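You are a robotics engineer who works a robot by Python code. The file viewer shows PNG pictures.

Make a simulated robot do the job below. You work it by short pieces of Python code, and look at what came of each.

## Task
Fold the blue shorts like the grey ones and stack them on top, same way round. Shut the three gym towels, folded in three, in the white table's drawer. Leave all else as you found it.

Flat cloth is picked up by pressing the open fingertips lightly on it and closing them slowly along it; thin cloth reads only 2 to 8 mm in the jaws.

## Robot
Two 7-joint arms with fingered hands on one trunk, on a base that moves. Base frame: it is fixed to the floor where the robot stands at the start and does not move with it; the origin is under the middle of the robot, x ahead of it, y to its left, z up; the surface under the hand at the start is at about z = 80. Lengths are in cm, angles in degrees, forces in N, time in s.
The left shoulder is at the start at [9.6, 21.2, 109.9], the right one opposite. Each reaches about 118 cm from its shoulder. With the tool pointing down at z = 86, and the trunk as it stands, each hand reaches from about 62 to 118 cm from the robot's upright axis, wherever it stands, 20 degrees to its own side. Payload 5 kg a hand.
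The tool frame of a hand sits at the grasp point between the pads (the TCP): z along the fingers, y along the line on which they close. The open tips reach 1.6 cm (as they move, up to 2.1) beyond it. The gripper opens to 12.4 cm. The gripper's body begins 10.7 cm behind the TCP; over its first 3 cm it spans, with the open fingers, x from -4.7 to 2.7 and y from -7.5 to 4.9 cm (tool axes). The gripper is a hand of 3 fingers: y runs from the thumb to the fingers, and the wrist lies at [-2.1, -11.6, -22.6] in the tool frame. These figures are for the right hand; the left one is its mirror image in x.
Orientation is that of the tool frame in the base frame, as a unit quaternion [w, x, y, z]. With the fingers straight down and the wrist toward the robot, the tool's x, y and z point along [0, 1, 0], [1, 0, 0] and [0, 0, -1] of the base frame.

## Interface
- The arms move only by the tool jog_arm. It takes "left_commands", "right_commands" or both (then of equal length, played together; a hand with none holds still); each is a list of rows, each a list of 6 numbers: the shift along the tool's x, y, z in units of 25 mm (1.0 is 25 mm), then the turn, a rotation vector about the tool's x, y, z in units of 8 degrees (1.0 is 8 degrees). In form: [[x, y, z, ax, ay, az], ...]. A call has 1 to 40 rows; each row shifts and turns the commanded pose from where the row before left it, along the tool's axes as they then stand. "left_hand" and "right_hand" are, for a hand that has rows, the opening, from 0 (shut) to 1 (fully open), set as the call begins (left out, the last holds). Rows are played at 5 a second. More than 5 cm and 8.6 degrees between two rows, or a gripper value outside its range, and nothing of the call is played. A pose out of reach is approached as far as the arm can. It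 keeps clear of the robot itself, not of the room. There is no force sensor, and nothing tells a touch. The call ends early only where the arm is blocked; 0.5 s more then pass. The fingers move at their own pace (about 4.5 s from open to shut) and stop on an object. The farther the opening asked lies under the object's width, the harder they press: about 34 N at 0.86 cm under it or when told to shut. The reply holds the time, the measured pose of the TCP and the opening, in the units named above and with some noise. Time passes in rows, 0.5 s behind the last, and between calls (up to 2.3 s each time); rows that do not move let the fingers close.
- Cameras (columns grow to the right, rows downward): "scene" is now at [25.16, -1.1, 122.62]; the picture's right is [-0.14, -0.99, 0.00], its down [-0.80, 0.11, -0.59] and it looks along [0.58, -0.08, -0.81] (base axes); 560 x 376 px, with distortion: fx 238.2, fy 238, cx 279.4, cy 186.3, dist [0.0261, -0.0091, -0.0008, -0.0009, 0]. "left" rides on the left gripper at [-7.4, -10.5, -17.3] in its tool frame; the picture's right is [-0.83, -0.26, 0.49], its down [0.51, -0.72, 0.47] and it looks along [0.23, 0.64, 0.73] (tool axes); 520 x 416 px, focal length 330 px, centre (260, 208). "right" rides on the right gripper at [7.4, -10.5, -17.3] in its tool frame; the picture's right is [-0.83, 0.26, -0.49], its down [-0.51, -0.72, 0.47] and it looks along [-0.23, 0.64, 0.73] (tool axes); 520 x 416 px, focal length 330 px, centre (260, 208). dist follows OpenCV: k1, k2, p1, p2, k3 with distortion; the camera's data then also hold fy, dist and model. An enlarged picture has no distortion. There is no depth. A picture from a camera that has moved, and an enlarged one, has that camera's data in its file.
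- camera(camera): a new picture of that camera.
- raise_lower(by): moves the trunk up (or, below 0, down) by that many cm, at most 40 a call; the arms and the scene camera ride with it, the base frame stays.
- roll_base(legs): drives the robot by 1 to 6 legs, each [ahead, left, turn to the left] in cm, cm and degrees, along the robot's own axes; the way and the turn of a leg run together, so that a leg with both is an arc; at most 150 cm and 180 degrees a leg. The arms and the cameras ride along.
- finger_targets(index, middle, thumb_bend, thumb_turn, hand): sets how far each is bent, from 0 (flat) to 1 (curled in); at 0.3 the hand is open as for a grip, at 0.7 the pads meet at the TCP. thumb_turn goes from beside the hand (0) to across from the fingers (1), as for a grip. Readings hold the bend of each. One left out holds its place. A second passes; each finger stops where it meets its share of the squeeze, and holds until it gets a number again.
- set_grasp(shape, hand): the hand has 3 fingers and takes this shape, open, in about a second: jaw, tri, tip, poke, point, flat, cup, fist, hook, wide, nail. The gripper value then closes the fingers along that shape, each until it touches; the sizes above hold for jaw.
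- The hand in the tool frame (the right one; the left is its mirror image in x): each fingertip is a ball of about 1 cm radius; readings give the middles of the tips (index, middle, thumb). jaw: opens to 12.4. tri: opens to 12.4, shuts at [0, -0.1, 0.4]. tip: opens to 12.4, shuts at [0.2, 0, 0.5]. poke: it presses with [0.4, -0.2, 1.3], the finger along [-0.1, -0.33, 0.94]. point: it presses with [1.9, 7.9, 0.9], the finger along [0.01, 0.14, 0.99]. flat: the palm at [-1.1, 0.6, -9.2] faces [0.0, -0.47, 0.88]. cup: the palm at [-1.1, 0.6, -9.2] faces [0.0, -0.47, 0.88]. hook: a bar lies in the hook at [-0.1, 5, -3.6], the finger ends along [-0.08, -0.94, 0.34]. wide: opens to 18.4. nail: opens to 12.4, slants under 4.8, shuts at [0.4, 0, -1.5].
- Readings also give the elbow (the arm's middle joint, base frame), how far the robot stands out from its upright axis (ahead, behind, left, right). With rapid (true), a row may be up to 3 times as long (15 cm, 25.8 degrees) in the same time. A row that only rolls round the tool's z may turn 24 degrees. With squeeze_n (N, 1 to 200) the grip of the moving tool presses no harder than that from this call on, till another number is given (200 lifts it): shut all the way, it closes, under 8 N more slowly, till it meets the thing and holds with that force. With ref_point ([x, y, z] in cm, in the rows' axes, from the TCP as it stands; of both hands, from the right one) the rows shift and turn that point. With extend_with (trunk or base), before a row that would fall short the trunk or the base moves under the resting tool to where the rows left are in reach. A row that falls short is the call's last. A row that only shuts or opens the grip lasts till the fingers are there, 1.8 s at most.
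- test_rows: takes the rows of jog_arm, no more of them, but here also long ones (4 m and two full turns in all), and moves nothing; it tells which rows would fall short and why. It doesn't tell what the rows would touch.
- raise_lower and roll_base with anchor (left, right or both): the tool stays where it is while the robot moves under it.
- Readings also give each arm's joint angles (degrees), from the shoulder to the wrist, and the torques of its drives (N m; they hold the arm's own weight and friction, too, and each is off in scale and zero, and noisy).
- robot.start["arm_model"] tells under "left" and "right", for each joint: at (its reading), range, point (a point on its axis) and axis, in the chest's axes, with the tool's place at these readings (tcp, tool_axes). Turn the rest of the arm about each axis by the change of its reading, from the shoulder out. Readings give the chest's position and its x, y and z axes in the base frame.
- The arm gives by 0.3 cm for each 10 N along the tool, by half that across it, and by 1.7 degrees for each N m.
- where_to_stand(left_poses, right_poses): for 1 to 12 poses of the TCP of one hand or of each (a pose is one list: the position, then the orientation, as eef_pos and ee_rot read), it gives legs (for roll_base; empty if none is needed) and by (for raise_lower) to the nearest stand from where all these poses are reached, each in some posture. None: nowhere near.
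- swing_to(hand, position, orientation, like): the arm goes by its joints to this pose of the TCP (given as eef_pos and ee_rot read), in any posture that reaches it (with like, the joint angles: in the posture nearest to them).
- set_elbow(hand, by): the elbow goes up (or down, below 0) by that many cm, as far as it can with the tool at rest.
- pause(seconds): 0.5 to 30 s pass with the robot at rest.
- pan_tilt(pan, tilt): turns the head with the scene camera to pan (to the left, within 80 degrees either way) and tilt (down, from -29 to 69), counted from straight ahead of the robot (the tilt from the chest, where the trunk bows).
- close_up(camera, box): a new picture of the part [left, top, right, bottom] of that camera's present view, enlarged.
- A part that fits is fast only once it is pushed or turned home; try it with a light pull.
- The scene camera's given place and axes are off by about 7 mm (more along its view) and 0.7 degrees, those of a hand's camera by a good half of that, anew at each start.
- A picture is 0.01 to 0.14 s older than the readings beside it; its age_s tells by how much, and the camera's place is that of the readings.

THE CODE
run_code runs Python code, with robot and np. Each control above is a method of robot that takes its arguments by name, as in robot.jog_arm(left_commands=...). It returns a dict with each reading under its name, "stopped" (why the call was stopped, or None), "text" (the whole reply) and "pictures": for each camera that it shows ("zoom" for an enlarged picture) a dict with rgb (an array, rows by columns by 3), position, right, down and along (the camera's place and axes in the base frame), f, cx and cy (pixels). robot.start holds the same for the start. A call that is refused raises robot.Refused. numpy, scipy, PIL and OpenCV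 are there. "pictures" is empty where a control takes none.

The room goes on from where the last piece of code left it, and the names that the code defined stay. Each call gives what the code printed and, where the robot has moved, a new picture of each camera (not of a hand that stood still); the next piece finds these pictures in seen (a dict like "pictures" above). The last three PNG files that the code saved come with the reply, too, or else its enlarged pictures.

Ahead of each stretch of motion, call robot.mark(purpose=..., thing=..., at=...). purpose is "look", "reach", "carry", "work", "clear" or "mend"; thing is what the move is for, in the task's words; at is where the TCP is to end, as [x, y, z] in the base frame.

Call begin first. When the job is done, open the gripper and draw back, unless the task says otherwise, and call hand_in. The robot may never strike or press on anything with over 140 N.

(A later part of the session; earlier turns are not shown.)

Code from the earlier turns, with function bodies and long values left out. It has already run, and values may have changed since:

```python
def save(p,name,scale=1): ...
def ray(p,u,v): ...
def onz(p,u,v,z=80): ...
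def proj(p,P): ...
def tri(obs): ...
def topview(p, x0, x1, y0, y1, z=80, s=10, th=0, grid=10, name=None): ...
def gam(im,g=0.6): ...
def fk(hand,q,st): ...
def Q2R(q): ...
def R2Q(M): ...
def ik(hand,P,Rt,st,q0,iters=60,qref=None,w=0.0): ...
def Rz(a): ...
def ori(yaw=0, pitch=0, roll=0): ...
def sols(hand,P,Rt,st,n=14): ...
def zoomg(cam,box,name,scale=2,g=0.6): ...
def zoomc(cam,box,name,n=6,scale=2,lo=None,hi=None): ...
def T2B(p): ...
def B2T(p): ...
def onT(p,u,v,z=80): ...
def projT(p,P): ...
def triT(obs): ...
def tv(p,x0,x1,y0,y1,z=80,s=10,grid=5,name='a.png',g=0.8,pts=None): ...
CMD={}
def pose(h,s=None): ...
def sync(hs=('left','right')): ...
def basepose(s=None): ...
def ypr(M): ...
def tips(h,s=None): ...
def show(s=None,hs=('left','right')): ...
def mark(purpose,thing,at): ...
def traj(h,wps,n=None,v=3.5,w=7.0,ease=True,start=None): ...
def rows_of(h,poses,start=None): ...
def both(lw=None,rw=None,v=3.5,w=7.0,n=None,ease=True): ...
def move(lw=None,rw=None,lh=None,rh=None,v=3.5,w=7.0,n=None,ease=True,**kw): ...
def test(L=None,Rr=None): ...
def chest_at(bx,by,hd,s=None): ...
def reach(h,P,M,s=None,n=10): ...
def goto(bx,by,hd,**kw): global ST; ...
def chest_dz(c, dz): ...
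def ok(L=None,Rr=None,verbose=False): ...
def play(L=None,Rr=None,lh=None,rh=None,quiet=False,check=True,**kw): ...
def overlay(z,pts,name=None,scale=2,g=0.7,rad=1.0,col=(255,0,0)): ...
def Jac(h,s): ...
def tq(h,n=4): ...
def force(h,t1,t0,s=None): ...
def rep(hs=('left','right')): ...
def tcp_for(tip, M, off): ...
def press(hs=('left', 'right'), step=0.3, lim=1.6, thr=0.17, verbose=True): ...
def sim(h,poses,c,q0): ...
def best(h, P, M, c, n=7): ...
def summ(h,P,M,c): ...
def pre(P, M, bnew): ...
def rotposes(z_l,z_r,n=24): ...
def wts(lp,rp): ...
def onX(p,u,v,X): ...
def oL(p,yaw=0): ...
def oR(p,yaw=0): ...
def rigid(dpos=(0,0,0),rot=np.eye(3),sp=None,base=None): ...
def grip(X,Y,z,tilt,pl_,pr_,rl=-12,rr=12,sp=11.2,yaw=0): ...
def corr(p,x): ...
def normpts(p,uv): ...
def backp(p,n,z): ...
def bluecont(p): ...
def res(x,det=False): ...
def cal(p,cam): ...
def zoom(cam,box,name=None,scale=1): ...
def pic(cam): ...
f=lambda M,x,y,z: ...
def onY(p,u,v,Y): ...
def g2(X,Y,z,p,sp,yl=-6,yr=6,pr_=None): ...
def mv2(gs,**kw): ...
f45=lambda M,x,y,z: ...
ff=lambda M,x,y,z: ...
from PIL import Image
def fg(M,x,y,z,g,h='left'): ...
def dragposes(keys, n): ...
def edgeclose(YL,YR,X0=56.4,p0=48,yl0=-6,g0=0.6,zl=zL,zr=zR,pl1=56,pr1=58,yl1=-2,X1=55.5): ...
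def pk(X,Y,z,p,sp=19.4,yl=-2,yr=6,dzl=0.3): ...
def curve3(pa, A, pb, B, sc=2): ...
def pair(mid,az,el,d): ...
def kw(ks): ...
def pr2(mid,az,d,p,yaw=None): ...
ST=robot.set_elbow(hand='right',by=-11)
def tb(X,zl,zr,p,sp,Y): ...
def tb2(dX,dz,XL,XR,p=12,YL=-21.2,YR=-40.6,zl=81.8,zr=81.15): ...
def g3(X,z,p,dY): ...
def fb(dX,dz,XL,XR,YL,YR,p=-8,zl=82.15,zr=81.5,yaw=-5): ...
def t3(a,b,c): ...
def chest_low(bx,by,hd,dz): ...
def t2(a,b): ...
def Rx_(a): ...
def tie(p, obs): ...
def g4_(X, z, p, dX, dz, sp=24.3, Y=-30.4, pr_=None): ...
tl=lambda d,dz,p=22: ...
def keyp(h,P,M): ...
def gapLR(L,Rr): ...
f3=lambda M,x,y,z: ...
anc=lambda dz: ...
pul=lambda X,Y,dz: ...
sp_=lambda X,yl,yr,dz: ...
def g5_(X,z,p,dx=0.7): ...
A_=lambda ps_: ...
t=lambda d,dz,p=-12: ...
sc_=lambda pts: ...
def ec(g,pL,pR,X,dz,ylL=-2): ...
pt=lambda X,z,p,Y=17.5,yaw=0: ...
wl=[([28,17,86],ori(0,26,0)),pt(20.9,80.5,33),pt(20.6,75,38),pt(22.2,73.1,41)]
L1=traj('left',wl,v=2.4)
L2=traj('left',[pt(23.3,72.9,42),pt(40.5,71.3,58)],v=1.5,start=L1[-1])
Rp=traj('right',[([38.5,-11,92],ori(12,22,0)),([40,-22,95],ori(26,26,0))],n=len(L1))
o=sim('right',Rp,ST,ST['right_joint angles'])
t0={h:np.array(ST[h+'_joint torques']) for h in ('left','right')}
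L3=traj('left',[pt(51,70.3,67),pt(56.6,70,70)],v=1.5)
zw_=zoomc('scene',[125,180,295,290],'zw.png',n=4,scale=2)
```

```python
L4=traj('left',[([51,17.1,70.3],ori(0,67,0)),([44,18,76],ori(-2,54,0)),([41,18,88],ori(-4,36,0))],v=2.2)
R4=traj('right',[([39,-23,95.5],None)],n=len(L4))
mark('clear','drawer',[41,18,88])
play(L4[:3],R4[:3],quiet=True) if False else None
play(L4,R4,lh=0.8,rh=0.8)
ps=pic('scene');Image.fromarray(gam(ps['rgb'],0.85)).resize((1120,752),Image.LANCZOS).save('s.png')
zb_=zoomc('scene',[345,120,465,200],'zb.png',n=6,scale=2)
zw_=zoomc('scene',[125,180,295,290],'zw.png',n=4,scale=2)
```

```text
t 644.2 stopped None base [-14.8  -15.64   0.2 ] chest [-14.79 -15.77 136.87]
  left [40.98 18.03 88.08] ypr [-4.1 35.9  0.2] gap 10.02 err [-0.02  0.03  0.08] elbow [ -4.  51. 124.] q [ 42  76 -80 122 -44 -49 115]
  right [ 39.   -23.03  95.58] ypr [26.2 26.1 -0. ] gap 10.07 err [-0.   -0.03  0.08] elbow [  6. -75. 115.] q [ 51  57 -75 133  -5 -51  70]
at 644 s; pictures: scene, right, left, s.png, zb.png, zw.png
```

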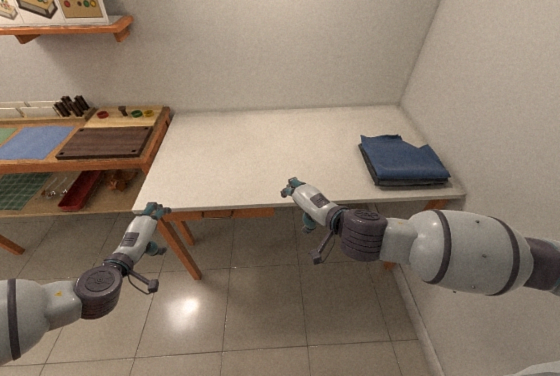

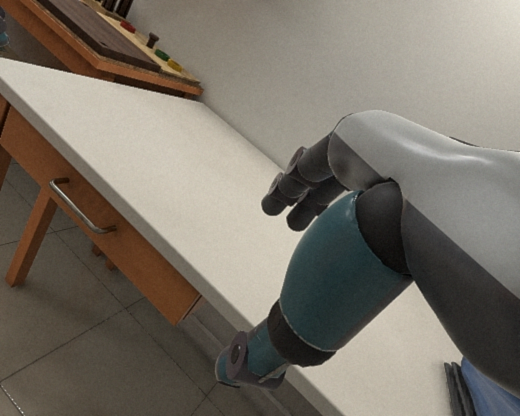

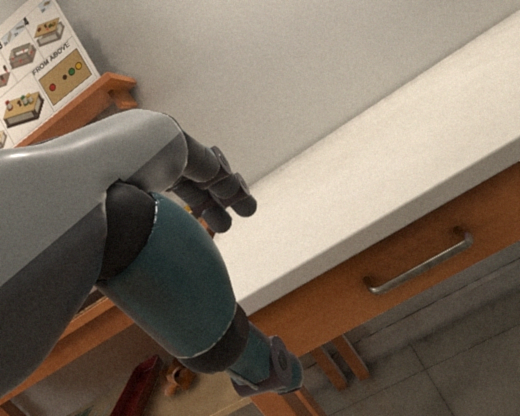

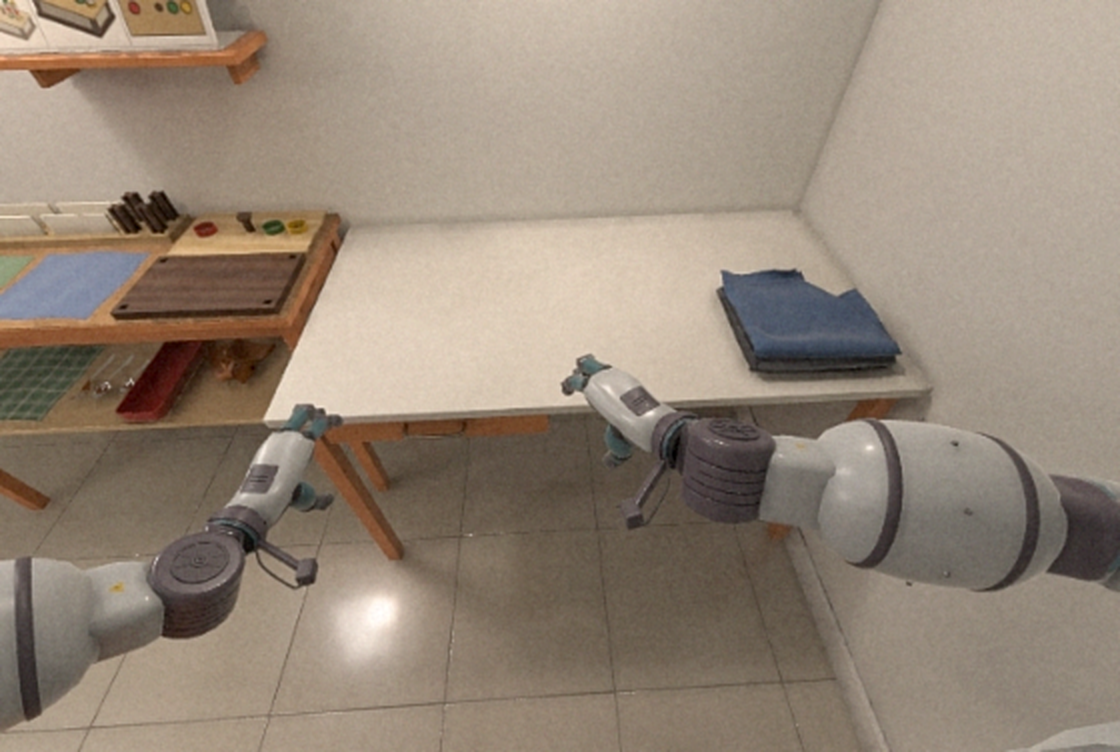

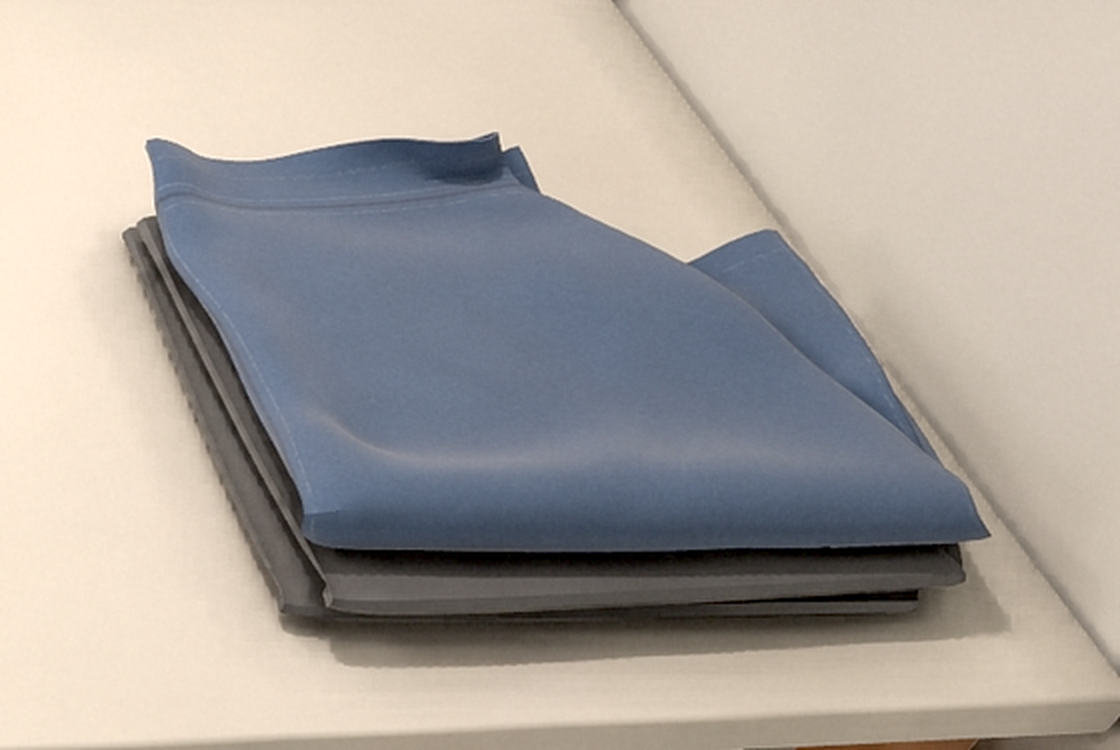

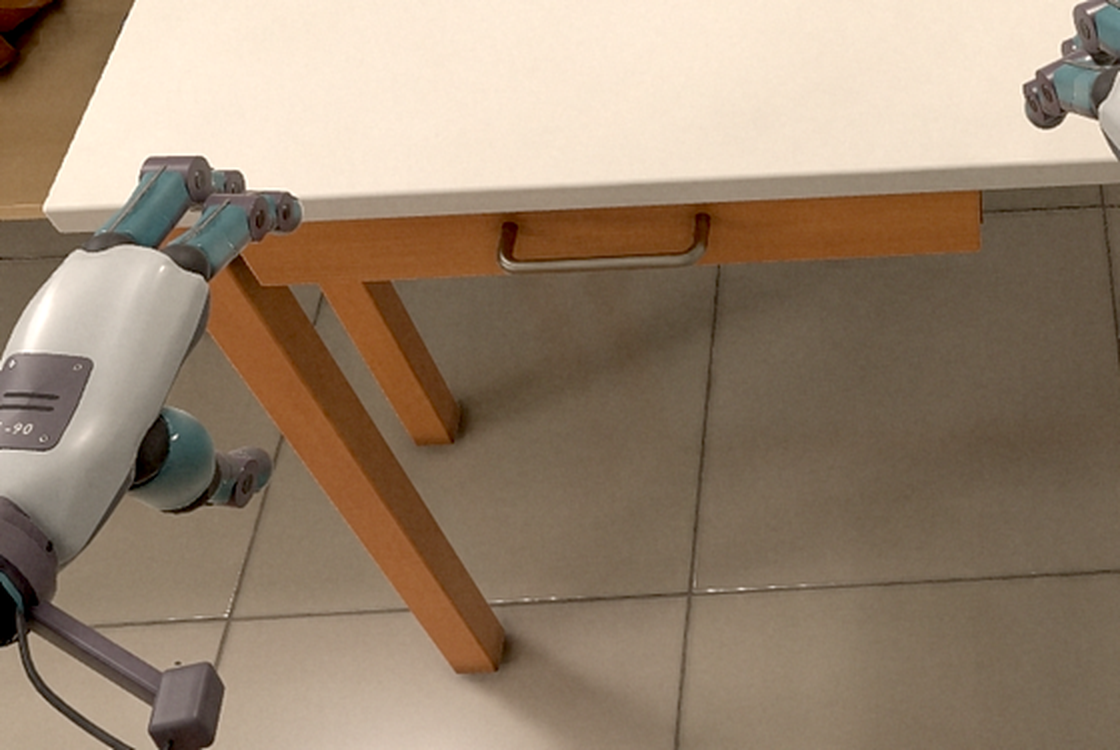

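Request:
hand_in()

```text
Handed in.
```

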